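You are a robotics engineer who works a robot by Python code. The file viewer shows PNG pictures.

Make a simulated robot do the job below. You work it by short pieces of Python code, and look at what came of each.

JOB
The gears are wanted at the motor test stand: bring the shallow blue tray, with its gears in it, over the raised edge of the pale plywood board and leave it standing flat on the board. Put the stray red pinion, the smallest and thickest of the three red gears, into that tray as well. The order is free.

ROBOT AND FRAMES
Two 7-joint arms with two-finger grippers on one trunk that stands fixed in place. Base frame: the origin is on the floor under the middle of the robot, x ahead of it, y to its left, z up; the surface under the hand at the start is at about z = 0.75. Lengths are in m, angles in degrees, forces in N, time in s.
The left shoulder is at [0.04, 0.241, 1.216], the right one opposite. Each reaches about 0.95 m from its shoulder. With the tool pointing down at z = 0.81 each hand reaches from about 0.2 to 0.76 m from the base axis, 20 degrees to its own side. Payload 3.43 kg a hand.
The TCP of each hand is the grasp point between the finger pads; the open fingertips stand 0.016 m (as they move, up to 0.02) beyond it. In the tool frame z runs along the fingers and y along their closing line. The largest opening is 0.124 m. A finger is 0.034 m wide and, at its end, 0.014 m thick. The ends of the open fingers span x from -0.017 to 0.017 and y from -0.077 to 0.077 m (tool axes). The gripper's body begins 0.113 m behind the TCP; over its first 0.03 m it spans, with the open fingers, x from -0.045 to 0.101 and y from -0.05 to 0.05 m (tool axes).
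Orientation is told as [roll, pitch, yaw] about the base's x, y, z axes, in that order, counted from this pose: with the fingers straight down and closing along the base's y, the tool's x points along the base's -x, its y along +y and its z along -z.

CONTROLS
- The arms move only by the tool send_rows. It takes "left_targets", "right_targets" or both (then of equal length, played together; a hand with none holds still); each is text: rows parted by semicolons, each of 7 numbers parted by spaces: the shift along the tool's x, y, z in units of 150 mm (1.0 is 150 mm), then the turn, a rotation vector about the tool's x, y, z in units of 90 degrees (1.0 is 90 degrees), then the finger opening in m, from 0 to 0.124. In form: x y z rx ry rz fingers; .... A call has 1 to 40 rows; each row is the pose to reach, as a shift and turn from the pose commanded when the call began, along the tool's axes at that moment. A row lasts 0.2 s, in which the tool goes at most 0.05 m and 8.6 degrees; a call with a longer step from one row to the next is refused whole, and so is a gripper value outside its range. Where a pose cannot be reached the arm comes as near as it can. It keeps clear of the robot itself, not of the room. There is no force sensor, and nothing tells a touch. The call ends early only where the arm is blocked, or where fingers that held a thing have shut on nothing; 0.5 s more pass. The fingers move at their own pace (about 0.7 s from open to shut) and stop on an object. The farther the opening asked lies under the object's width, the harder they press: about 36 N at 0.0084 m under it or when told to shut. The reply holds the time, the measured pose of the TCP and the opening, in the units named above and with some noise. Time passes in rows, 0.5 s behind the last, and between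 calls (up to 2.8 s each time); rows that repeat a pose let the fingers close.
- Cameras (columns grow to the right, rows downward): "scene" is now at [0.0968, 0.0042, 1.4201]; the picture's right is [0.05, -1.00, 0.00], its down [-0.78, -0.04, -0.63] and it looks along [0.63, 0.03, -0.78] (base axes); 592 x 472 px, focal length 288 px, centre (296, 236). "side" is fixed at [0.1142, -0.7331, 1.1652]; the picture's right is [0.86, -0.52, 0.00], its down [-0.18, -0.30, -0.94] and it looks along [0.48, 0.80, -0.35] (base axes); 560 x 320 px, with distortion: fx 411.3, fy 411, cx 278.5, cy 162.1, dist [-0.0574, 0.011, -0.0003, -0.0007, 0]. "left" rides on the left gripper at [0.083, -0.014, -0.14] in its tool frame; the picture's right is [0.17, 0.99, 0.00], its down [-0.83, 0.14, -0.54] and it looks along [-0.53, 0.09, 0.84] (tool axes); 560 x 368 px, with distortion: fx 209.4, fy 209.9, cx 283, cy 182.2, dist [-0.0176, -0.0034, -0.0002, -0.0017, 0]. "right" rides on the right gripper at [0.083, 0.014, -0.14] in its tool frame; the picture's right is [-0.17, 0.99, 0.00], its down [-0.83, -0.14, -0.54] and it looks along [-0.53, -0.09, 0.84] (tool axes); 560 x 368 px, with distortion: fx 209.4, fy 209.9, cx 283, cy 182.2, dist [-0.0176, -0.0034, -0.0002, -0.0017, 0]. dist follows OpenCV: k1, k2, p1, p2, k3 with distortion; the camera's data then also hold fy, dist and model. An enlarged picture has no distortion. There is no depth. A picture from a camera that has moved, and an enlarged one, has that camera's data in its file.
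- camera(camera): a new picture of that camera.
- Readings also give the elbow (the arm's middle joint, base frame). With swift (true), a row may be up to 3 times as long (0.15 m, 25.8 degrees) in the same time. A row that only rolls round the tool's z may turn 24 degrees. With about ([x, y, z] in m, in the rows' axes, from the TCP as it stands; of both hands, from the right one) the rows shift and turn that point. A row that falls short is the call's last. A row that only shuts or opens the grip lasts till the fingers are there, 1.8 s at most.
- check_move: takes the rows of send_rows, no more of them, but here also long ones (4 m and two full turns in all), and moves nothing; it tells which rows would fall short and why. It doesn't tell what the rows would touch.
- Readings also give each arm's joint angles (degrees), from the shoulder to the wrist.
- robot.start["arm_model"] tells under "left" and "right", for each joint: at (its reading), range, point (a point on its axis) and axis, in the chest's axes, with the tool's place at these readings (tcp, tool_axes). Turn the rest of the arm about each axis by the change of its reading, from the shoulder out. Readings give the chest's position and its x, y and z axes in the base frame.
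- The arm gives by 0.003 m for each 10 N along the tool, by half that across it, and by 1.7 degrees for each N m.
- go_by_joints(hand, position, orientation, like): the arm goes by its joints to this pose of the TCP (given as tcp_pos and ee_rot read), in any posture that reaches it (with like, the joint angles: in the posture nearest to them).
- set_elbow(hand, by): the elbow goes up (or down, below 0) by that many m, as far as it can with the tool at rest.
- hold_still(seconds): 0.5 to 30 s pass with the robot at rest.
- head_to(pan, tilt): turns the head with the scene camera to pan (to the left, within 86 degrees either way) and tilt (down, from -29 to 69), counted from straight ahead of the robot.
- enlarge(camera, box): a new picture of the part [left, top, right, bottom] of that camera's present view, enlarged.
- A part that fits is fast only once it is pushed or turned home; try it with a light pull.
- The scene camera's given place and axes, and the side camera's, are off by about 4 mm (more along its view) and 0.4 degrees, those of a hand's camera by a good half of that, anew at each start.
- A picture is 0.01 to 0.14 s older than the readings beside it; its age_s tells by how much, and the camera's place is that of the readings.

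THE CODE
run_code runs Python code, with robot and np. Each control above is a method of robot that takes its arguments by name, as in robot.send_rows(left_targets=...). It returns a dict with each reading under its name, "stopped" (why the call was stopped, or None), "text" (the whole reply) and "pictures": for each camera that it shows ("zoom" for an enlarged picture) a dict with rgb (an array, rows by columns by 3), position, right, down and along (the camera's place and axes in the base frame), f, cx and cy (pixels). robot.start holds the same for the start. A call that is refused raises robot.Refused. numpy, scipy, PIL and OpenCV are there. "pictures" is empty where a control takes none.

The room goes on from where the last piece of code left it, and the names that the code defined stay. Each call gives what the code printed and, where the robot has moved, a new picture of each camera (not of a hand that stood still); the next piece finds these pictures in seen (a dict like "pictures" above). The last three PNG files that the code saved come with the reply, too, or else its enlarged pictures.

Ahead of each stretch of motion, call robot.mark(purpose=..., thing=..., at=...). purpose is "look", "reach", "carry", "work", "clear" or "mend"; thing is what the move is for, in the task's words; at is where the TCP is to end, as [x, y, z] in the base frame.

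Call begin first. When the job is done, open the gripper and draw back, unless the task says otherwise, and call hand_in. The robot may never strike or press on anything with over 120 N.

Request:
begin()

```text
The code runs in /workdir/runs/start0.
time: 0.0
left_tcp_pos: [0.5803, 0.191, 1.0257]
left_ee_rot: [0.0, 0.0, -9.8]
left_opening: 0.1239
left_joint angles: [91.0, 36.2, -82.7, 88.5, 132.1, -121.1, 84.2]
left_elbow: [0.3566, 0.4331, 1.2249]
right_tcp_pos: [0.5501, -0.3377, 1.0428]
right_ee_rot: [0.0, 0.0, -9.8]
right_opening: 0.124
right_joint angles: [87.1, 53.9, -74.5, 93.6, 135.8, -129.6, 95.9]
right_elbow: [0.2797, -0.5188, 1.2119]
chest position: [-0.0004, -0.0005, 1.2156]
chest axes: [[1.0, 0.0, 0.0], [0.0, 1.0, 0.0], [0.0, 0.0, 1.0]]
head pan, tilt: [3.1, 50.9]
at 0 s; pictures: scene, right, left, side
```

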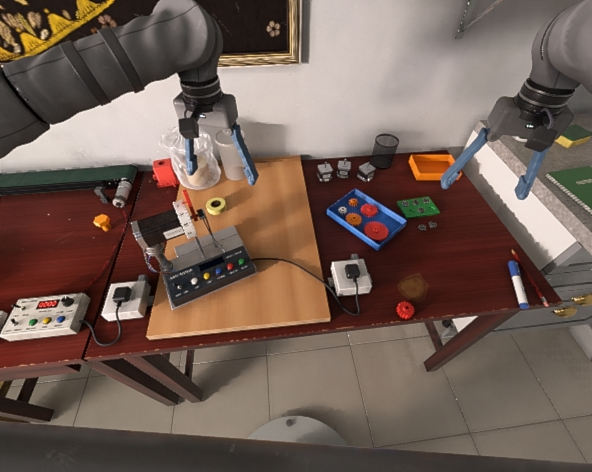

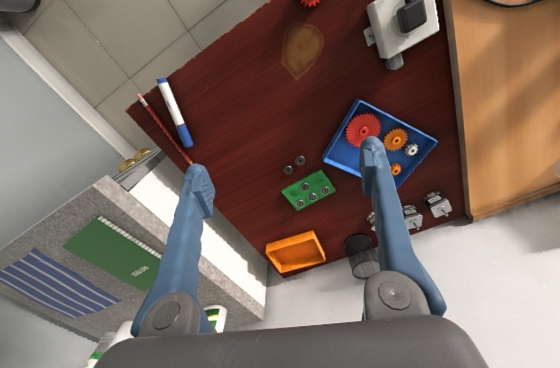

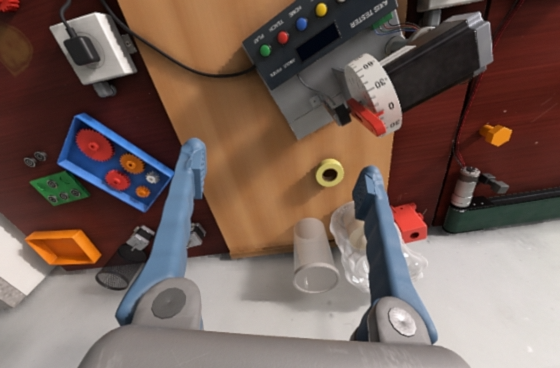

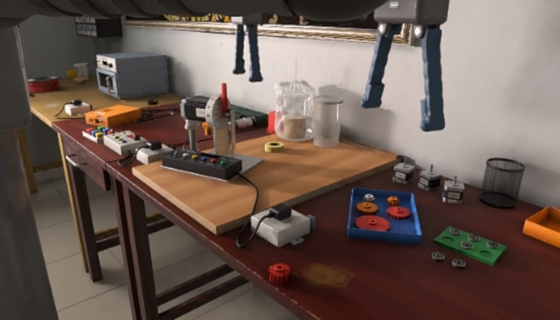

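```python
import numpy as np, cv2, os
from PIL import Image
S=robot.start
print(S.keys())
for k,p in S['pictures'].items():
    print(k,{a:b for a,b in p.items() if a!='rgb'})
print(S['arm_model'])
Z={}
def zoom(name,cam,box):
    r=robot.enlarge(camera=cam,box=box)
    p=r['pictures']['zoom']; Z[name]=p
    print(name,p['rgb'].shape,{a:b for a,b in p.items() if a!='rgb'})
    return p
zoom('s_tray','scene',[315,170,425,260])
zoom('side_tray','side',[330,170,440,255])
zoom('l_tray','left',[45,100,185,220])
```

```text
dict_keys(['stopped', 'text', 'time', 'left_tcp_pos', 'left_ee_rot', 'left_opening', 'left_joint angles', 'left_elbow', 'right_tcp_pos', 'right_ee_rot', 'right_opening', 'right_joint angles', 'right_elbow', 'chest position', 'chest axes', 'head pan, tilt', 'pictures', 'arm_model'])
scene {'position': array([0.0968, 0.0042, 1.4201]), 'right': array([ 0.0543, -0.9985,  0.    ]), 'down': array([-0.7751, -0.0421, -0.6304]), 'along': array([ 0.6295,  0.0342, -0.7762]), 'f': 288.1, 'cx': 296.0, 'cy': 236.0, 'age_s': 0.023}
right {'position': array([ 0.4716, -0.3093,  1.1816]), 'right': array([3.303e-01, 9.439e-01, 6.000e-04]), 'down': array([ 0.7948, -0.2786,  0.5392]), 'along': array([ 0.5092, -0.1777, -0.8421]), 'f': 209.4, 'cx': 283.0, 'cy': 182.2, 'fy': 209.9, 'dist': array([-0.0176, -0.0034, -0.0002, -0.0017,  0.    ]), 'model': 'radial', 'age_s': 0.04}
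left {'position': array([0.4954, 0.1919, 1.1658]), 'right': array([ 6.0e-04,  1.0e+00, -2.1e-03]), 'down': array([8.428e-01, 7.000e-04, 5.383e-01]), 'along': array([ 0.5383, -0.0022, -0.8428]), 'f': 209.4, 'cx': 283.0, 'cy': 182.2, 'fy': 209.9, 'dist': array([-0.0176, -0.0034, -0.0002, -0.0017,  0.    ]), 'model': 'radial', 'age_s': 0.034}
side {'position': array([ 0.1142, -0.7331,  1.1652]), 'right': array([ 0.8564, -0.5163,  0.    ]), 'down': array([-0.1797, -0.298 , -0.9375]), 'along': array([ 0.4841,  0.8029, -0.3479]), 'f': 411.3, 'cx': 278.5, 'cy': 162.1, 'fy': 411.0, 'dist': array([-0.0574,  0.011 , -0.0003, -0.0007,  0.    ]), 'model': 'radial', 'age_s': 0.024}
{'left': {'at': [90.97, 36.21, -82.68, 88.49, 132.1, -121.1, 84.23], 'range': [[-66.0, 170.0], [-23.0, 147.0], [-147.0, 147.0], [2.0, 144.0], [-164.0, 164.0], [-164.0, 164.0], [-172.0, 172.0]], 'point': [[0.04, 0.1683, 0.0], [0.04, 0.2412, 0.0], [0.1286, 0.3062, 0.0015], [0.3537, 0.4326, 0.0093], [0.4428, 0.3682, 0.0242], [0.5797, 0.1907, 0.0554], [0.5797, 0.1907, 0.0004]], 'axis': [[0.0, -1.0, 0.0], [-0.0169, 0.0, 0.9999], [-0.8068, -0.5907, -0.0136], [0.092, -0.1028, -0.9904], [-0.6048, 0.7844, -0.1376], [-0.8642, 0.059, 0.4997], [-0.0005, 0.0002, 1.0]], 'slides': [False, False, False, False, False, False, False], 'tcp': [0.5798, 0.1907, -0.1896], 'tool_axes': [[-0.9858, 0.168, -0.0005], [0.168, 0.9858, -0.0001], [0.0005, -0.0002, -1.0]]}, 'right': {'at': [87.1, 53.89, -74.52, 93.61, 135.85, -129.62, 95.91], 'range': [[-66.0, 170.0], [-23.0, 147.0], [-147.0, 147.0], [2.0, 144.0], [-164.0, 164.0], [-164.0, 164.0], [-172.0, 172.0]], 'point': [[0.04, -0.1684, 0.0], [0.04, -0.2413, 0.0], [0.1047, -0.33, -0.0033], [0.2803, -0.5194, -0.0038], [0.3803, -0.4777, 0.0201], [0.5505, -0.338, 0.0718], [0.5506, -0.338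, 0.0168]], 'axis': [[0.0, -1.0, 0.0], [-0.0505, 0.0, -0.9987], [0.5885, -0.8079, -0.0298], [-0.1666, -0.1573, 0.9734], [0.7525, 0.6177, 0.2286], [0.8643, -0.0582, -0.4997], [0.0006, 0.0003, -1.0]], 'slides': [False, False, False, False, False, False, False], 'tcp': [0.5507, -0.3379, -0.1732], 'tool_axes': [[-0.9855, 0.1697, -0.0005], [0.1697, 0.9855, 0.0004], [0.0006, 0.0003, -1.0]]}}
s_tray (472, 592, 3) {'position': array([0.0968, 0.0042, 1.4201]), 'right': array([ 0.0543, -0.9985,  0.    ]), 'down': array([-0.7751, -0.0421, -0.6304]), 'along': array([ 0.6295,  0.0342, -0.7762]), 'f': 1510.8, 'cx': -92.1, 'cy': 346.1, 'age_s': 0.023}
side_tray (318, 560, 3) {'position': array([ 0.1142, -0.7331,  1.1652]), 'right': array([ 0.8564, -0.5163,  0.    ]), 'down': array([-0.1797, -0.298 , -0.9375]), 'along': array([ 0.4841,  0.8029, -0.3479]), 'f': 1518.4, 'cx': -117.3, 'cy': -29.5, 'age_s': 0.024}
l_tray (369, 560, 3) {'position': array([0.4954, 0.1919, 1.1658]), 'right': array([ 6.0e-04,  1.0e+00, -2.1e-03]), 'down': array([8.428e-01, 7.000e-04, 5.383e-01]), 'along': array([ 0.5383, -0.0022, -0.8428]), 'f': 626.5, 'cx': 793.4, 'cy': 252.8, 'age_s': 0.034}
at 0 s; pictures: 002_zoom.png, 003_zoom.png, 004_zoom.png
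```

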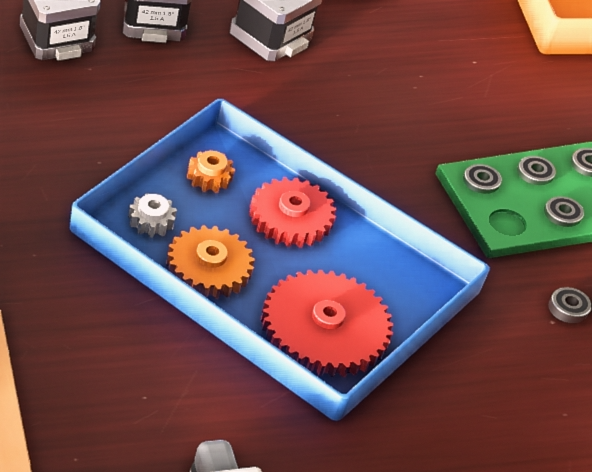

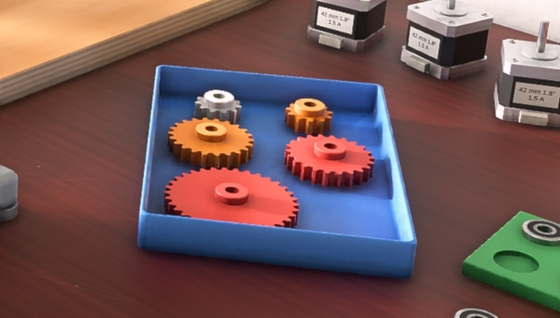

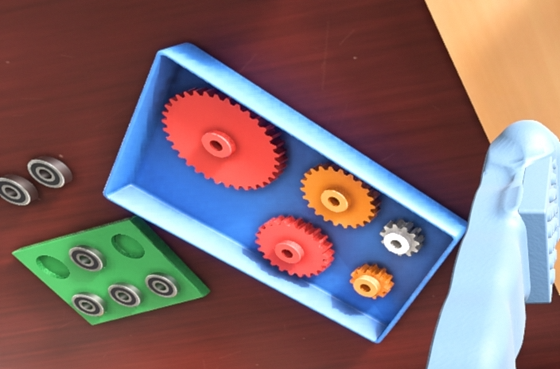

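```python
zoom('s_pin','scene',[375,285,435,335])
zoom('side_pin','side',[250,252,310,296])
zoom('s_board','scene',[140,130,390,350])
```

```text
s_pin (472, 592, 3) {'position': array([0.0968, 0.0042, 1.4201]), 'right': array([ 0.0543, -0.9985,  0.    ]), 'down': array([-0.7751, -0.0421, -0.6304]), 'along': array([ 0.6295,  0.0342, -0.7762]), 'f': 2719.4, 'cx': -733.0, 'cy': -462.6, 'age_s': 0.023}
side_pin (318, 560, 3) {'position': array([ 0.1142, -0.7331,  1.1652]), 'right': array([ 0.8564, -0.5163,  0.    ]), 'down': array([-0.1797, -0.298 , -0.9375]), 'along': array([ 0.4841,  0.8029, -0.3479]), 'f': 2930.4, 'cx': 269.1, 'cy': -643.1, 'age_s': 0.024}
s_board (472, 592, 3) {'position': array([0.0968, 0.0042, 1.4201]), 'right': array([ 0.0543, -0.9985,  0.    ]), 'down': array([-0.7751, -0.0421, -0.6304]), 'along': array([ 0.6295,  0.0342, -0.7762]), 'f': 618.0, 'cx': 362.5, 'cy': 227.4, 'age_s': 0.023}
at 0 s; pictures: 005_zoom.png, 006_zoom.png, 007_zoom.png
```

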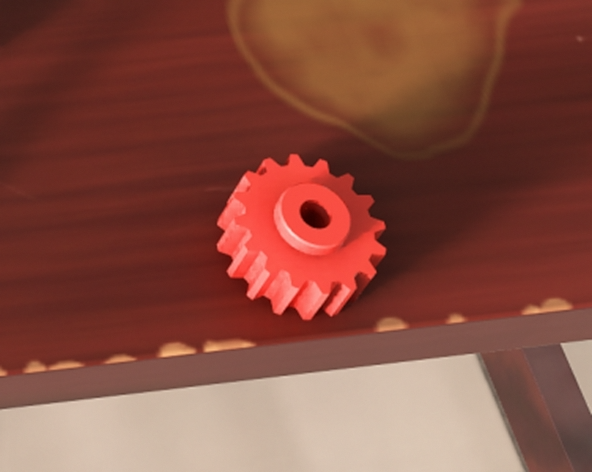

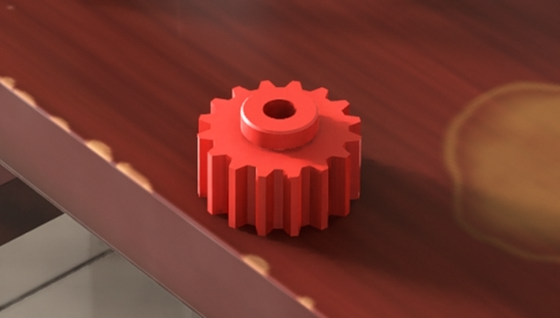

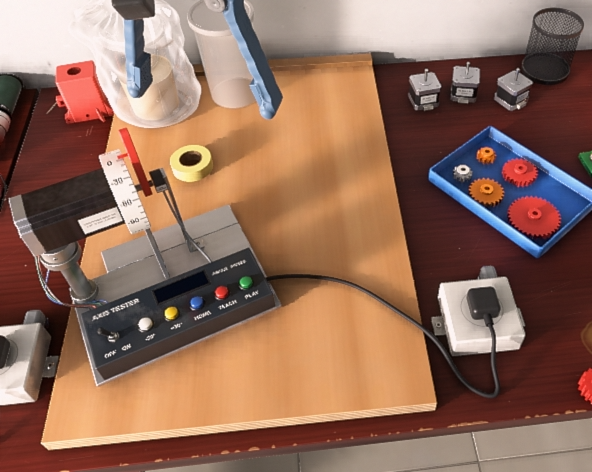

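```python
zoom('side_board','side',[180,110,420,270])
zoom('r_tray','right',[310,85,460,205])
zoom('l_board','left',[100,0,400,280])
```

```text
side_board (318, 560, 3) {'position': array([ 0.1142, -0.7331,  1.1652]), 'right': array([ 0.8564, -0.5163,  0.    ]), 'down': array([-0.1797, -0.298 , -0.9375]), 'along': array([ 0.4841,  0.8029, -0.3479]), 'f': 809.2, 'cx': 236.5, 'cy': 103.2, 'age_s': 0.024}
r_tray (369, 560, 3) {'position': array([ 0.4716, -0.3093,  1.1816]), 'right': array([3.303e-01, 9.439e-01, 6.000e-04]), 'down': array([ 0.7948, -0.2786,  0.5392]), 'along': array([ 0.5092, -0.1777, -0.8421]), 'f': 631.5, 'cx': -34.6, 'cy': 299.1, 'age_s': 0.04}
l_board (369, 560, 3) {'position': array([0.4954, 0.1919, 1.1658]), 'right': array([ 6.0e-04,  1.0e+00, -2.1e-03]), 'down': array([8.428e-01, 7.000e-04, 5.383e-01]), 'along': array([ 0.5383, -0.0022, -0.8428]), 'f': 268.8, 'cx': 323.7, 'cy': 241.3, 'age_s': 0.034}
at 0 s; pictures: 008_zoom.png, 009_zoom.png, 010_zoom.png
```

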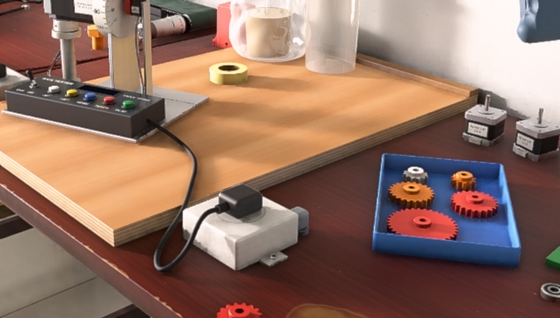

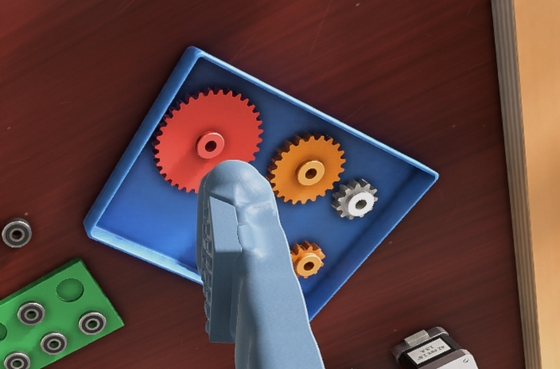

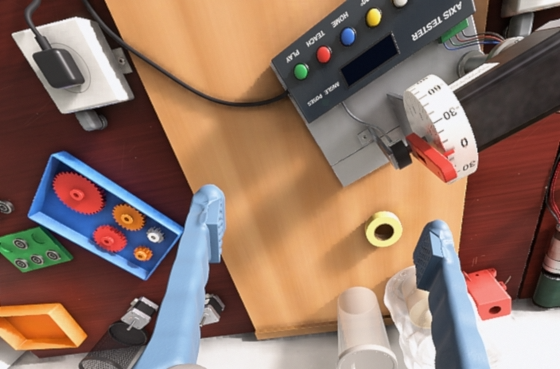

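```python
def ray(p,u,v):
    if 'dist' in p:
        K=np.array([[p['f'],0,p['cx']],[0,p['fy'],p['cy']],[0,0,1]])
        x,y=cv2.undistortPoints(np.array([[[u,v]]],float),K,np.array(p['dist']))[0,0]
    else:
        x=(u-p['cx'])/p['f'];y=(v-p['cy'])/p['f']
    d=p['along']+x*p['right']+y*p['down']
    return np.array(p['position']),d/np.linalg.norm(d)
def onz(p,u,v,z):
    o,d=ray(p,u,v); return o+d*(z-o[2])/d[2]
def tri(obs):
    A=np.zeros((3,3));b=np.zeros(3);R=[]
    for p,u,v in obs:
        if isinstance(p,str):p=Z[p]
        o,d=ray(p,u,v);M=np.eye(3)-np.outer(d,d);A+=M;b+=M@o;R.append((o,M))
    x=np.linalg.solve(A,b)
    return x,[round(float(np.linalg.norm(M@(x-o)))*1000,1) for o,M in R]
def proj(p,X):
    X=np.atleast_2d(X)-p['position']
    c=np.stack([X@p['right'],X@p['down'],X@p['along']],1)
    if 'dist' in p:
        K=np.array([[p['f'],0,p['cx']],[0,p['fy'],p['cy']],[0,0,1]])
        return cv2.projectPoints(c,np.zeros(3),np.zeros(3),K,np.array(p['dist']))[0][:,0]
    return np.stack([p['cx']+p['f']*c[:,0]/c[:,2],p['cy']+p['f']*c[:,1]/c[:,2]],1)
np.set_printoptions(precision=4,suppress=True)
pts={
'A(near)':[('s_tray',339,398),('side_tray',141,212),('l_tray',161,50),('r_tray',192,47)],
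'B(left)':[('s_tray',73,205),('side_tray',159,67),('l_tray',466,230),('r_tray',438,175)],
'C(far)':[('s_tray',220,100),('side_tray',381,85),('l_tray',377,341)],
'D(right)':[('s_tray',488,267),('side_tray',415,241),('l_tray',104,194),('r_tray',87,234)],
'big':[('s_tray',329,312),('side_tray',232,190),('l_tray',216,145),('r_tray',210,146)],
'med':[('s_tray',296,201),('side_tray',330,146),('l_tray',288,253)],
'or':[('s_tray',212,250),('side_tray',211,128),('l_tray',332,201),('r_tray',311,173)],
'white':[('s_tray',154,205),('side_tray',219,96),('l_tray',395,243),('r_tray',362,203)],
'so':[('s_tray',213,160),('side_tray',310,103),('l_tray',365,287),('r_tray',309,266)],
'pin':[('s_pin',315,213),('side_pin',279,109)],
'board_fr':[('s_board',436,404),('side_board',114,231)],
'board_br':[('s_board',372,53),('side_board',478,90),('l_board',256,340)],
'tape':[('s_board',190,158),('side_board',229,68),('l_board',384,231)],
'standcorner':[('s_board',230,204),('side_board',208,97),('l_board',343,186)],
}
P={}
for k,o in pts.items():
    P[k],e=tri(o);print(k,P[k],e)
A,B,C,D=[P[k] for k in list(pts)[:4]]
for a,b in((A,B),(B,C),(C,D),(D,A)): print(np.linalg.norm(a-b),np.degrees(np.arctan2(*(b-a)[1::-1])))
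```

```text
A(near) [ 0.596  -0.2014  0.7703] [3.7, 2.8, 2.6, 3.8]
B(left) [ 0.7337 -0.0556  0.7669] [7.0, 2.9, 4.3, 1.4]
C(far) [ 0.833  -0.1528  0.7697] [3.5, 4.7, 1.6]
D(right) [ 0.6965 -0.2956  0.7712] [3.4, 3.9, 1.7, 1.3]
big [ 0.6611 -0.2017  0.767 ] [3.1, 4.4, 1.9, 1.3]
med [ 0.7484 -0.192   0.7664] [3.8, 5.3, 2.2]
or [ 0.7035 -0.1389  0.7679] [3.7, 4.9, 2.0, 1.5]
white [ 0.7392 -0.1064  0.7674] [3.8, 4.8, 1.9, 2.2]
so [ 0.7797 -0.1441  0.7676] [4.1, 4.8, 1.7, 1.5]
pin [ 0.4127 -0.2463  0.7708] [2.5, 2.5]
board_fr [ 0.3783 -0.0616  0.7664] [1.6, 1.6]
board_br [1.0001 0.0398 0.7775] [5.7, 8.9, 3.6]
tape [0.7202 0.2894 0.7853] [5.6, 4.0, 1.7]
standcorner [0.6457 0.2196 0.7737] [5.7, 5.3, 0.9]
0.20067098452457055 46.627860037816326
0.13894796637241508 -44.390435087415035
0.1975449320981063 -133.70944682725707
0.1377385019172704 136.89315672552135
at 0 s; pictures: none, as the robot has not moved
```

```python
zoom('side_fing','side',[345,10,465,140])
zoom('s_fing','scene',[430,100,570,210])
zoom('r_fing','right',[150,120,430,260])
```

```text
side_fing (318, 560, 3) {'position': array([ 0.1142, -0.7331,  1.1652]), 'right': array([ 0.8564, -0.5163,  0.    ]), 'down': array([-0.1797, -0.298 , -0.9375]), 'along': array([ 0.4841,  0.8029, -0.3479]), 'f': 983.7, 'cx': -27.4, 'cy': 371.1, 'age_s': 0.024}
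s_fing (472, 592, 3) {'position': array([0.0968, 0.0042, 1.4201]), 'right': array([ 0.0543, -0.9985,  0.    ]), 'down': array([-0.7751, -0.0421, -0.6304]), 'along': array([ 0.6295,  0.0342, -0.7762]), 'f': 1218.1, 'cx': -566.6, 'cy': 578.5, 'age_s': 0.023}
r_fing (369, 560, 3) {'position': array([ 0.4716, -0.3093,  1.1816]), 'right': array([0.3303, 0.9439, 0.0006]), 'down': array([ 0.7948, -0.2786,  0.5392]), 'along': array([ 0.5092, -0.1777, -0.8421]), 'f': 413.6, 'cx': 264.5, 'cy': 168.7, 'age_s': 0.04}
at 0 s; pictures: 011_zoom.png, 012_zoom.png, 013_zoom.png
```

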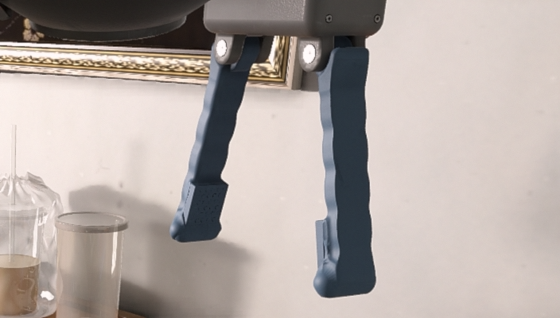

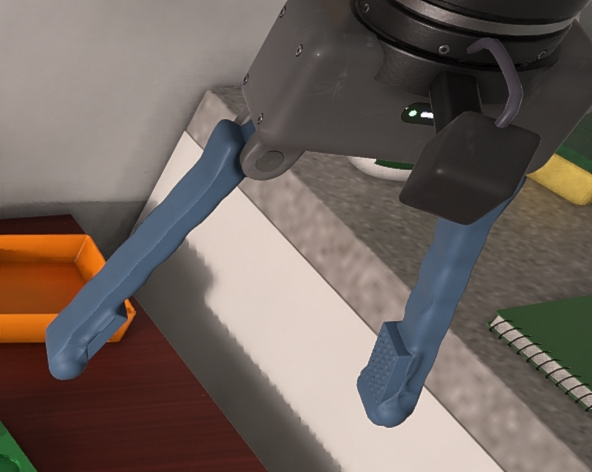

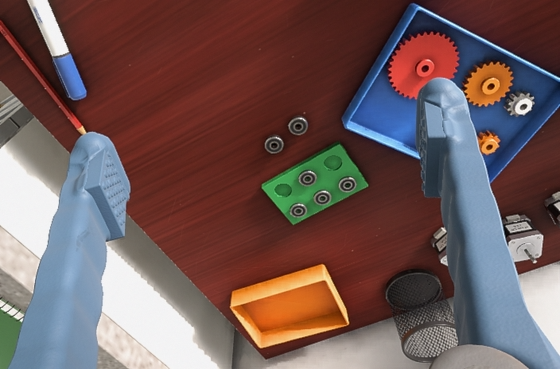

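```python
from scipy.optimize import least_squares
from scipy.spatial.transform import Rotation as Rot
camof=lambda n:{'s':'scene','side':'side','l':'left','r':'right'}[n.split('_')[0]]
cams=['scene','side','left','right']
sig={'scene':(0.004,0.4),'side':(0.004,0.4),'left':(0.0025,0.25),'right':(0.0025,0.25)}
def corr(p,c):
    # c: 6 numbers in camera's own axes
    q=dict(p); M=np.stack([p['right'],p['down'],p['along']],1)
    q['position']=p['position']+M@c[:3]
    M2=M@Rot.from_rotvec(c[3:]).as_matrix()
    q['right'],q['down'],q['along']=M2.T
    return q
pts['bear1']=[('s_tray',571,301),('l_tray',47,171),('r_tray',16,234)]
pts['green1']=[('s_tray',491,249),('l_tray',133,219),('r_tray',80,260),('side_tray',463,262)]
pts['green2']=[('s_tray',437,164),('l_tray',203,297),('r_tray',124,326),('side_tray',520,212)]
pts['btn_g']=[('s_board',246,282),('l_board',301,72),('side_board',128,102)]
pts['btn_y']=[('s_board',170,313),('l_board',373,17),('side_board',69,92)]
use=[k for k in pts if k not in('board_br',)]
def res(x):
    cs={c:x[6*i:6*i+6] for i,c in enumerate(cams)};r=[]
    for c in cams:
        r+=list(cs[c][:3]/sig[c][0]/np.array([1,1,1.5]))+list(np.degrees(cs[c][3:])/sig[c][1])
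    for j,k in enumerate(use):
        X=x[24+3*j:27+3*j]
        for n,u,v in pts[k]:
            r+=list((proj(corr(Z[n],cs[camof(n)]),X)[0]-[u,v])/1.5)
    return np.array(r)
x0=np.concatenate([np.zeros(24)]+[tri(pts[k])[0] for k in use])
sol=least_squares(res,x0,loss='soft_l1',x_scale=0.005)
CS={c:sol.x[6*i:6*i+6] for i,c in enumerate(cams)}
for c in cams: print(c,CS[c][:3]*1000,np.degrees(CS[c][3:]))
ZC={n:corr(p,CS[camof(n)]) for n,p in Z.items()}
for k in pts:
    P[k],e=tri([(ZC[n],u,v) for n,u,v in pts[k]]);print(k,P[k],e)
A,B,C,D=[P[k] for k in list(pts)[:4]]
for a,b in((A,B),(B,C),(C,D),(D,A)): print(np.linalg.norm(a-b),np.degrees(np.arctan2(*(b-a)[1::-1])))
def ortho(p,z,x0,x1,y0,y1,s=1000,grid=0.05):
    xs=np.arange(x1,x0,-1/s);ys=np.arange(y1,y0,-1/s)
    X,Y=np.meshgrid(xs,ys,indexing='ij')
    uv=proj(p,np.stack([X.ravel(),Y.ravel(),np.full(X.size,z)],1)).astype(np.float32).reshape(*X.shape,2)
    im=cv2.remap(np.ascontiguousarray(p['rgb']),uv[...,0],uv[...,1],cv2.INTER_CUBIC)
    f=lambda x,y:(int(round((y1-y)*s)),int(round((x1-x)*s)))
    if grid:
        for x in np.arange(np.ceil(x0/grid)*grid,x1,grid):
            cv2.putText(im,'%.2f'%x,(0,f(x,0)[1]),0,0.4,(0,255,255),1)
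            for y in np.arange(np.ceil(y0/grid)*grid,y1,grid):
                cv2.drawMarker(im,f(x,y),(0,255,255),cv2.MARKER_CROSS,5)
        for y in np.arange(np.ceil(y0/grid)*grid,y1,grid): cv2.putText(im,'%.2f'%y,(f(0,y)[0]-15,12),0,0.4,(0,255,255),1)
    return im,f
im,f=ortho(ZC['s_board'],0.766,0.33,1.05,-0.32,0.45,1200)
Image.fromarray(im).save('o1.png')
```

```text
scene [0.9148 1.9442 0.2466] [-0.1243 -0.1968 -0.3423]
side [-0.3533 -1.1499 -0.676 ] [ 0.0941  0.1338 -0.413 ]
left [ 0.1447 -0.1548 -0.9434] [0.0713 0.0183 0.1303]
right [0.43   0.59   1.5992] [ 0.026  -0.0736  0.0711]
A(near) [ 0.596  -0.2011  0.7708] [2.7, 1.3, 0.7, 3.8]
B(left) [ 0.7338 -0.0553  0.767 ] [2.8, 1.8, 5.2, 1.1]
C(far) [ 0.8321 -0.1515  0.771 ] [0.7, 0.7, 0.1]
D(right) [ 0.6963 -0.295   0.7722] [0.1, 0.6, 0.4, 0.2]
big [ 0.661  -0.2014  0.7676] [0.4, 0.2, 0.2, 0.5]
med [ 0.7477 -0.1908  0.7676] [0.6, 0.4, 0.6]
or [ 0.7035 -0.1386  0.7683] [0.4, 0.5, 0.5, 0.2]
white [ 0.7392 -0.1061  0.7677] [0.4, 0.4, 0.4, 0.5]
so [ 0.7795 -0.1438  0.7682] [0.3, 0.2, 0.1, 0.3]
pin [ 0.4135 -0.2459  0.7711] [0.0, 0.0]
board_fr [ 0.3783 -0.0617  0.7665] [1.2, 1.2]
board_br [0.9988 0.041  0.7788] [0.4, 2.8, 2.6]
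tape [0.7194 0.2905 0.7851] [0.9, 0.8, 1.4]
standcorner [0.6449 0.2205 0.7735] [1.3, 0.9, 0.6]
bear1 [ 0.6863 -0.3445  0.7568] [0.6, 1.0, 0.6]
green1 [ 0.7246 -0.305   0.7569] [1.2, 0.7, 0.5, 0.2]
green2 [ 0.7954 -0.2857  0.7578] [0.4, 1.2, 0.4, 1.2]
btn_g [0.4966 0.1657 0.8094] [0.8, 0.5, 0.7]
btn_y [0.4481 0.2435 0.8085] [0.9, 1.0, 1.2]
0.20069530835405738 46.61758026289882
0.1376644911029093 -44.38065934929473
0.19756286528154476 -133.43572266906165
0.13741144124468962 136.9110285571261
at 0 s; pictures: o1.png
```

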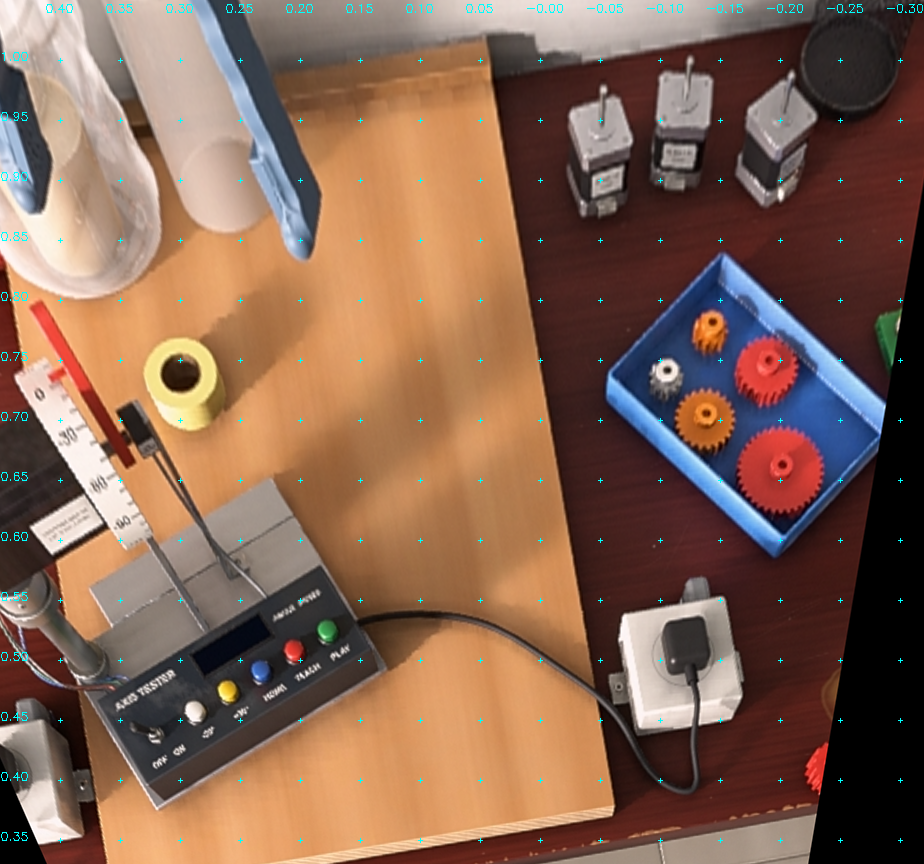

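```python
ims=[]
for n in ('s_tray','r_tray','l_tray'):
    a,f=ortho(ZC[n],0.772,0.58,0.85,-0.31,-0.04,2000,0.02)
    b,f=ortho(ZC[n],0.763,0.58,0.85,-0.31,-0.04,2000,0.02)
    ims.append(np.vstack([a,b]))
Image.fromarray(np.hstack(ims)).save('o2.png')
# pinion measures
p=ZC['side_pin'];c=P['pin']
dist=(c-p['position'])@p['along']
print('dia',(362-197)/p['f']*dist,'hub',(319-240)/p['f']*dist)
for z in (0.745,0.747,0.75,0.752,0.765,0.767,0.77):
    d=c[:2]-p['position'][:2];d/=np.linalg.norm(d)
    print(z,proj(p,[[*(c[:2]-d*0.018),z],[*c[:2],z],[*(c[:2]+d*0.018),z]]).round(0).tolist())
# tray heights
for k in ('A(near)','D(right)'):
    for z in (0.747,0.75,0.772):
        print(k,z,proj(ZC['side_tray'],[*P[k][:2],z]))
for z in (0.748,0.75,0.7665): print(proj(ZC['side_board'],[*P['board_fr'][:2],z]))
```

```text
dia 0.03792521540020542 hub 0.018158133434037747
0.745 [[278.0, 253.0], [278.0, 204.0], [279.0, 157.0]]
0.747 [[278.0, 245.0], [278.0, 197.0], [279.0, 150.0]]
0.75 [[278.0, 234.0], [278.0, 186.0], [279.0, 140.0]]
0.752 [[278.0, 227.0], [278.0, 179.0], [279.0, 132.0]]
0.765 [[278.0, 179.0], [279.0, 131.0], [279.0, 86.0]]
0.767 [[279.0, 171.0], [279.0, 124.0], [279.0, 79.0]]
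0.77 [[279.0, 160.0], [279.0, 113.0], [280.0, 68.0]]
A(near) 0.747 [[137.4347 253.6548]]
A(near) 0.75 [[137.806  248.7157]]
A(near) 0.772 [[140.559  212.1025]]
D(right) 0.747 [[407.6526 284.4172]]
D(right) 0.75 [[408.397  279.3512]]
D(right) 0.772 [[413.9172 241.7833]]
[[113.8401 247.8514]]
[[113.7505 246.1042]]
[[113.0054 231.575 ]]
at 0 s; pictures: o2.png
```

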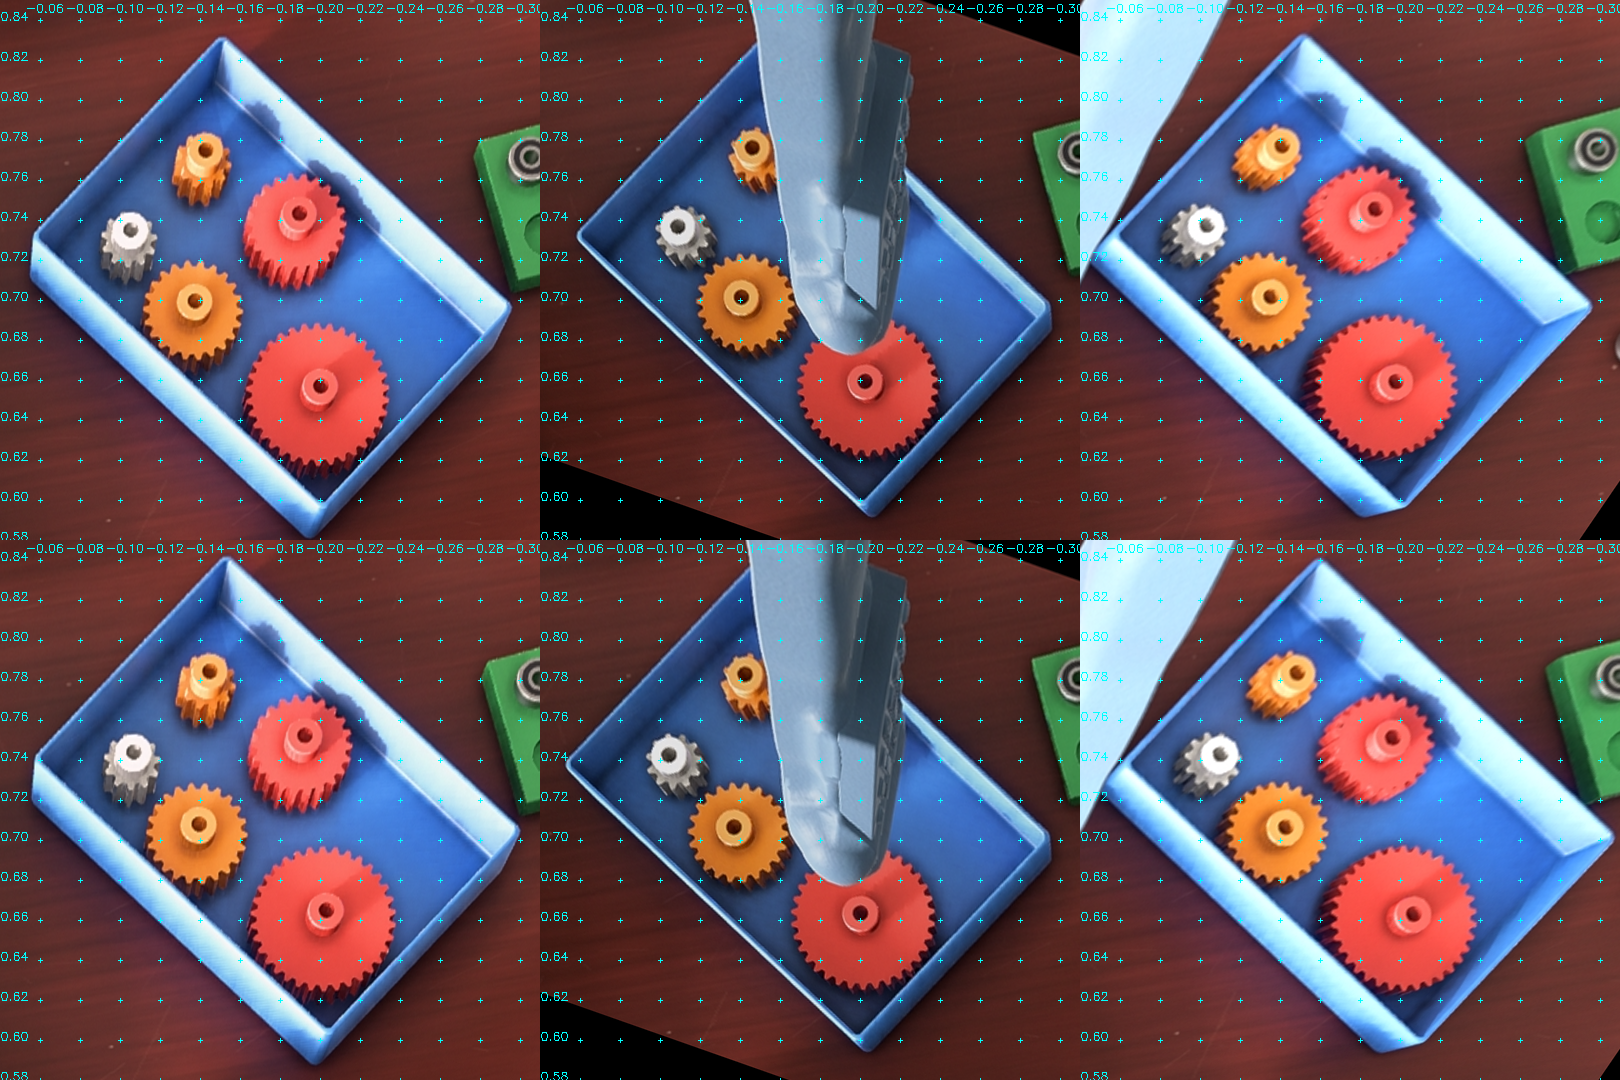

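```python
from scipy.spatial.transform import Slerp
from scipy.interpolate import BSpline
R0=np.diag([-1.,1,-1])
def RM(rpy): return Rot.from_euler('xyz',rpy,degrees=True).as_matrix()@R0
def RPY(R): return Rot.from_matrix(R@R0.T).as_euler('xyz',degrees=True)
cmd={'p':np.array(S['right_tcp_pos']),'R':RM(S['right_ee_rot']),'g':0.124}
def rows(poses):
    out=[]
    for p,R,g in poses:
        d=cmd['R'].T@(np.array(p)-cmd['p'])/0.15
        r=Rot.from_matrix(cmd['R'].T@R).as_rotvec(degrees=True)/90
        out.append(' '.join('%.5f'%x for x in [*d,*r,g]))
    return '; '.join(out)
def send(poses):
    global last
    last=robot.send_rows(right_targets=rows(poses))
    p,R,g=poses[-1];cmd.update(p=np.array(p),R=R,g=g)
    print(last['text']);print('stopped',last['stopped'],'err mm',(np.array(last['right_tcp_pos'])-p)*1000)
    return last
def path(ctrl,R1=None,g1=None,vmax=0.04,wmax=7.5,rspan=(0,1),gspan=(0,1),nmin=3):
    c=np.array([cmd['p']]+[np.array(x,float) for x in ctrl]);k=min(3,len(c)-1)
    t=np.r_[[0]*k,np.linspace(0,1,len(c)-k+1),[1]*k]
    X=BSpline(t,c,k)(np.linspace(0,1,600));s=np.r_[0,np.cumsum(np.linalg.norm(np.diff(X,axis=0),axis=1))];s/=s[-1]
    R1=cmd['R'] if R1 is None else R1; g1=cmd['g'] if g1 is None else g1
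    sl=Slerp([0,1],Rot.from_matrix([cmd['R'],R1]))
    sp=lambda a,q:float(np.clip((a-q[0])/(q[1]-q[0]),0,1))
    for n in range(nmin,41):
        a=(1-np.cos(np.pi*np.arange(n+1)/n))/2
        ps=np.stack([np.interp(a,s,X[:,i]) for i in range(3)],1)
        Rs=sl([sp(x,rspan) for x in a])
        if np.linalg.norm(np.diff(ps,axis=0),axis=1).max()<=vmax and np.degrees((Rs[:-1].inv()*Rs[1:]).magnitude()).max()<=wmax:break
    return [(ps[i],Rs[i].as_matrix(),cmd['g']+(g1-cmd['g'])*sp(a[i],gspan)) for i in range(1,n+1)]
def uv(yaw):
    a=np.radians(yaw);return np.array([np.cos(a),np.sin(a),0]),np.array([np.sin(a),-np.cos(a),0])
u,v=uv(46.5);Dc=np.array([0.696,-0.2955,0])
for lean in (0,8,12,16,20):
    G=Dc+u*(0.067-0.02*np.sin(np.radians(lean)))-v*0.0013+[0,0,0.776]
    u2,v2=uv(10);T=np.array([0.70,0.095,0.794])-u2*0.039+v2*0.067
    r=robot.check_move(right_targets=rows([(G+[0,0,0.06],RM([0,-lean,46.5]),0.03),(G,RM([0,-lean,46.5]),0.03),(G+[0,0,0.06],RM([0,-lean,46.5]),0.0),(T+[0,0,0.045],RM([0,-lean,10]),0.0),(T,RM([0,-lean,10]),0.0)]))
    sh=np.array([0.04,-0.241,1.216])
    print(lean,G,T,np.linalg.norm(G-RM([0,-lean,46.5])[:,2]*0.245-sh),np.linalg.norm(T-RM([0,-lean,10])[:,2]*0.245-sh),r['text'])
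zoom('side_tip','side',[410,88,460,138])
zoom('s_tip','scene',[505,168,545,208])
zoom('r_tip','right',[345,130,405,195])
```

```text
0 [ 0.7412 -0.246   0.776 ] [0.6732 0.0222 0.794 ] 0.7278041723016615 0.7082397800151288 right hand would fall short: row 1, 2, 3, 4, 5 (row 1: the arm is stretched; short by 0.017 m and 3.0 degrees; no clear posture reaches the last pose from here; it does with the tool turned by [3.0, -15.0, 0.0] degrees about the base axes)
8 [ 0.7393 -0.248   0.776 ] [0.6732 0.0222 0.794 ] 0.7047416297652307 0.6767361914870621 right hand would fall short: row 2 (row 2: the arm is stretched; short by 0.01 m and 0.0 degrees; another posture of the arm reaches the last pose)
12 [ 0.7383 -0.249   0.776 ] [0.6732 0.0222 0.794 ] 0.6943094522909385 0.661765974331748 every row is in reach
16 [ 0.7374 -0.25    0.776 ] [0.6732 0.0222 0.794 ] 0.6847231151059252 0.6474674809578262 every row is in reach
20 [ 0.7365 -0.251   0.776 ] [0.6732 0.0222 0.794 ] 0.6760626323191122 0.6339581038929536 every row is in reach
side_tip (318, 560, 3) {'position': array([ 0.1142, -0.7331,  1.1652]), 'right': array([ 0.8564, -0.5163,  0.    ]), 'down': array([-0.1797, -0.298 , -0.9375]), 'along': array([ 0.4841,  0.8029, -0.3479]), 'f': 2574.5, 'cx': -710.4, 'cy': 470.0, 'age_s': 0.024}
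s_tip (472, 592, 3) {'position': array([0.0968, 0.0042, 1.4201]), 'right': array([ 0.0543, -0.9985,  0.    ]), 'down': array([-0.7751, -0.0421, -0.6304]), 'along': array([ 0.6295,  0.0342, -0.7762]), 'f': 3399.2, 'cx': -2406.2, 'cy': 802.4, 'age_s': 0.023}
r_tip (369, 560, 3) {'position': array([ 0.4716, -0.3093,  1.1816]), 'right': array([0.3303, 0.9439, 0.0006]), 'down': array([ 0.7948, -0.2786,  0.5392]), 'along': array([ 0.5092, -0.1777, -0.8421]), 'f': 1181.5, 'cx': -243.7, 'cy': 296.3, 'age_s': 0.04}
at 0 s; pictures: scene, side, 019_zoom.png, 020_zoom.png, 021_zoom.png
```

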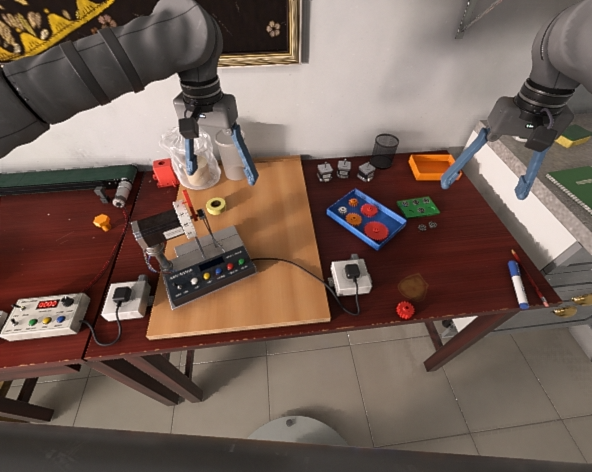

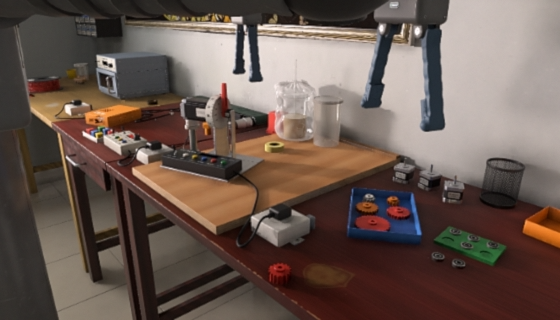

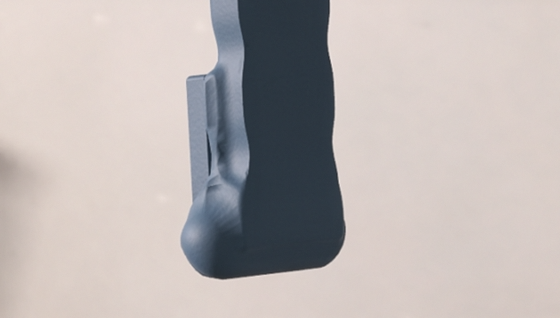

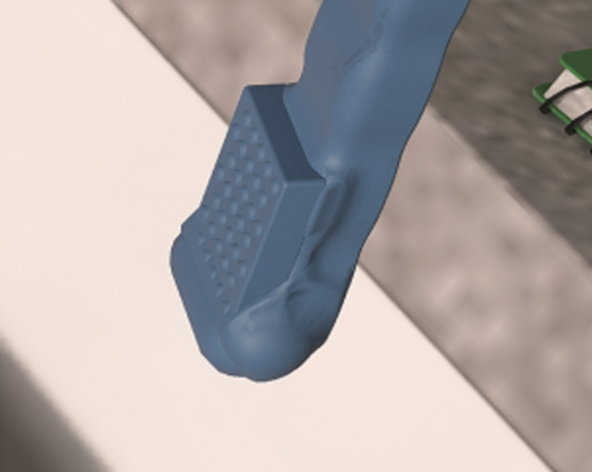

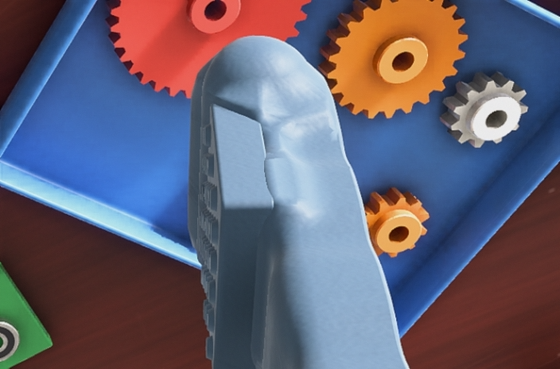

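```python
lean=14;Rg=RM([0,-lean,46.5])
G=Dc+u*(0.068-0.02*np.sin(np.radians(lean)))-v*0.0013+[0,0,0.7775]
pre=G-Rg[:,2]*0.04
ps=path([G-Rg[:,2]*0.17,pre],Rg,0.026,rspan=(0,0.95),gspan=(0.05,0.7))
print(len(ps),robot.check_move(right_targets=rows(ps))['text'])
robot.mark(purpose='reach',thing='shallow blue tray',at=G.tolist())
send(ps)
zoom('r_pre','right',[170,70,400,250])
zoom('side_pre','side',[345,150,465,255])
zoom('s_pre','scene',[340,165,440,255])
```

```text
13 every row is in reach
time: 3.2
left_tcp_pos: [0.5803, 0.1909, 1.0257]
left_ee_rot: [0.0, 0.0, -9.8]
left_opening: 0.1239
left_joint angles: [91.0, 36.2, -82.7, 88.5, 132.1, -121.1, 84.2]
left_elbow: [0.3566, 0.4331, 1.2249]
right_tcp_pos: [0.7314, -0.2565, 0.8172]
right_ee_rot: [-0.1, -14.0, 46.4]
right_opening: 0.0255
right_joint angles: [64.5, 22.2, -55.3, 43.3, 91.3, -91.2, -6.1]
right_elbow: [0.3623, -0.3542, 1.0789]
right joints allow a turn about the tool's z of: [180.0, -160.0]
chest position: [-0.0004, -0.0005, 1.2156]
chest axes: [[1.0, 0.0, 0.0], [0.0, 1.0, 0.0], [0.0, 0.0, 1.0]]
head pan, tilt: [3.1, 50.9]
stopped None err mm [-0.4734 -0.6913  0.8882]
r_pre (369, 560, 3) {'position': array([ 0.6425, -0.3272,  0.9318]), 'right': array([-0.6047,  0.7955,  0.0392]), 'down': array([0.5662, 0.3947, 0.7236]), 'along': array([ 0.5601,  0.4597, -0.689 ]), 'f': 425.0, 'cx': 274.9, 'cy': 230.3, 'age_s': 0.044}
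side_pre (318, 560, 3) {'position': array([ 0.1142, -0.7331,  1.1652]), 'right': array([ 0.8564, -0.5163,  0.    ]), 'down': array([-0.1797, -0.298 , -0.9375]), 'along': array([ 0.4841,  0.8029, -0.3479]), 'f': 1226.0, 'cx': -101.8, 'cy': 36.5, 'age_s': 0.028}
s_pre (472, 592, 3) {'position': array([0.0968, 0.0042, 1.4201]), 'right': array([ 0.0543, -0.9985,  0.    ]), 'down': array([-0.7751, -0.0421, -0.6304]), 'along': array([ 0.6295,  0.0342, -0.7763]), 'f': 1510.8, 'cx': -197.0, 'cy': 372.4, 'age_s': 0.027}
at 3 s; pictures: scene, right, side, 025_zoom.png, 026_zoom.png, 027_zoom.png
```

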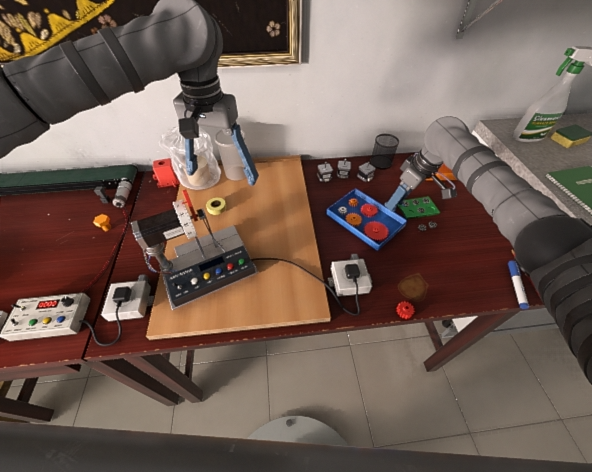

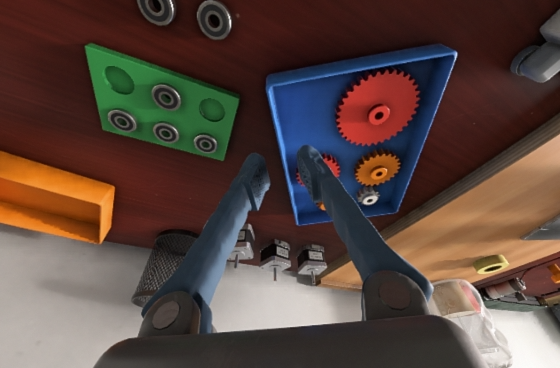

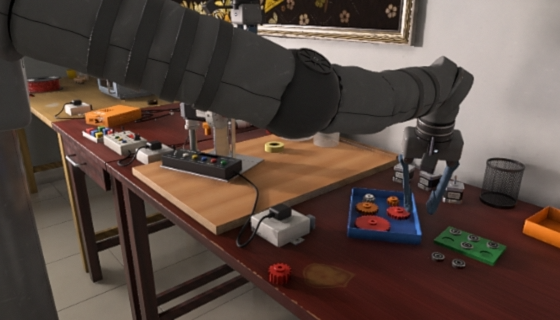

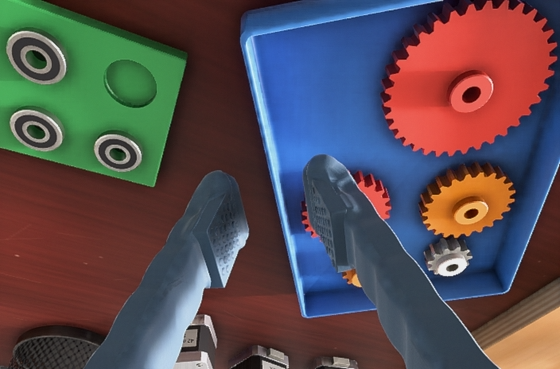

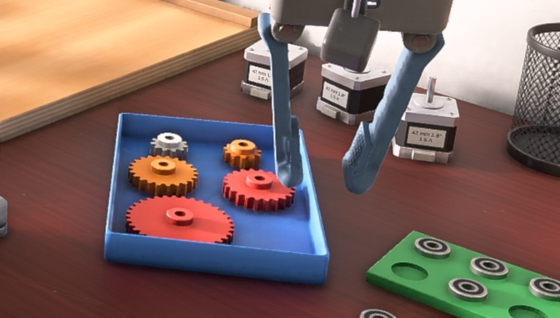

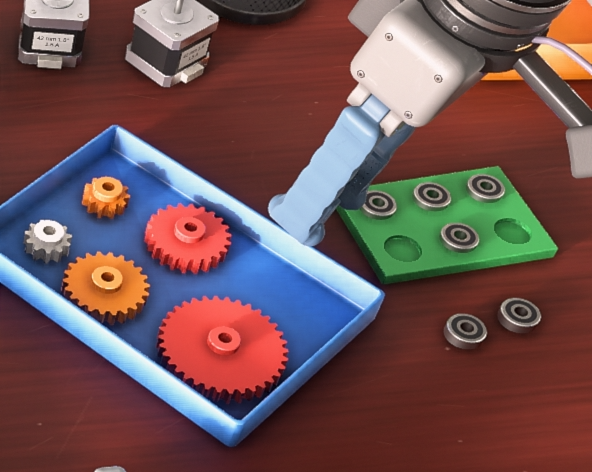

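```python
def upd():
    for n,p in Z.items(): ZC[n]=corr(p,CS[camof(n)])
upd()
for k,(a,b) in {'big':(472,94),'or':(472,213),'white':(452,267),'D(right)':(243,36),'C(far)':(302,318),'B(left)':(508,291)}.items():
    print(k,tri([(ZC['r_pre'],a,b)]+[(ZC[n],x,y) for n,x,y in pts[k] if n!='l_tray']))
print('wall',[ (onz(ZC['r_pre'],a,b,0.772)-Dc)@np.array([u,v]).T for a,b in ((247,50),(268,150),(290,250),(303,312))])
def draw(n,polys,sc=2):
    im=cv2.resize(np.ascontiguousarray(ZC[n]['rgb']),None,fx=sc,fy=sc,interpolation=cv2.INTER_CUBIC)
    for X,c in polys:
        cv2.polylines(im,[(proj(ZC[n],np.array(X))*sc).round().astype(np.int32)],True,c,1,cv2.LINE_AA)
    Image.fromarray(im).save('d_'+n+'.png')
def tips(p,R,g,z=0.02):
    return [[p+R@np.array([x,s*y,z]) for x,y in((-.017,g/2),(.017,g/2),(.017,g/2+.014),(-.017,g/2+.014))] for s in(1,-1)]
pol=[(t,(0,255,0)) for t in tips(G,Rg,0.026)]+[(t,(255,255,0)) for t in tips(np.array(last['right_tcp_pos']),Rg,0.026)]
for n in('r_pre','side_pre','s_pre'):draw(n,pol)
```

```text
big (array([ 0.661 , -0.2009,  0.768 ]), [1.4, 0.7, 0.6, 0.7])
or (array([ 0.7034, -0.1383,  0.7684]), [0.7, 0.1, 0.5, 0.5])
white (array([ 0.7392, -0.1059,  0.7677]), [0.4, 0.4, 0.6, 0.3])
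D(right) (array([ 0.6966, -0.2942,  0.7725]), [2.2, 0.7, 0.9, 0.9])
C(far) (array([ 0.8324, -0.1513,  0.7713]), [0.8, 1.0, 0.5])
B(left) (array([ 0.732 , -0.0575,  0.771 ]), [1.1, 0.4, 1.0, 0.6])
wall [array([ 0.0089, -0.0018]), array([ 0.055 , -0.0017]), array([ 0.1255, -0.002 ]), array([ 0.1914, -0.0018])]
at 3 s; pictures: d_r_pre.png, d_side_pre.png, d_s_pre.png
```

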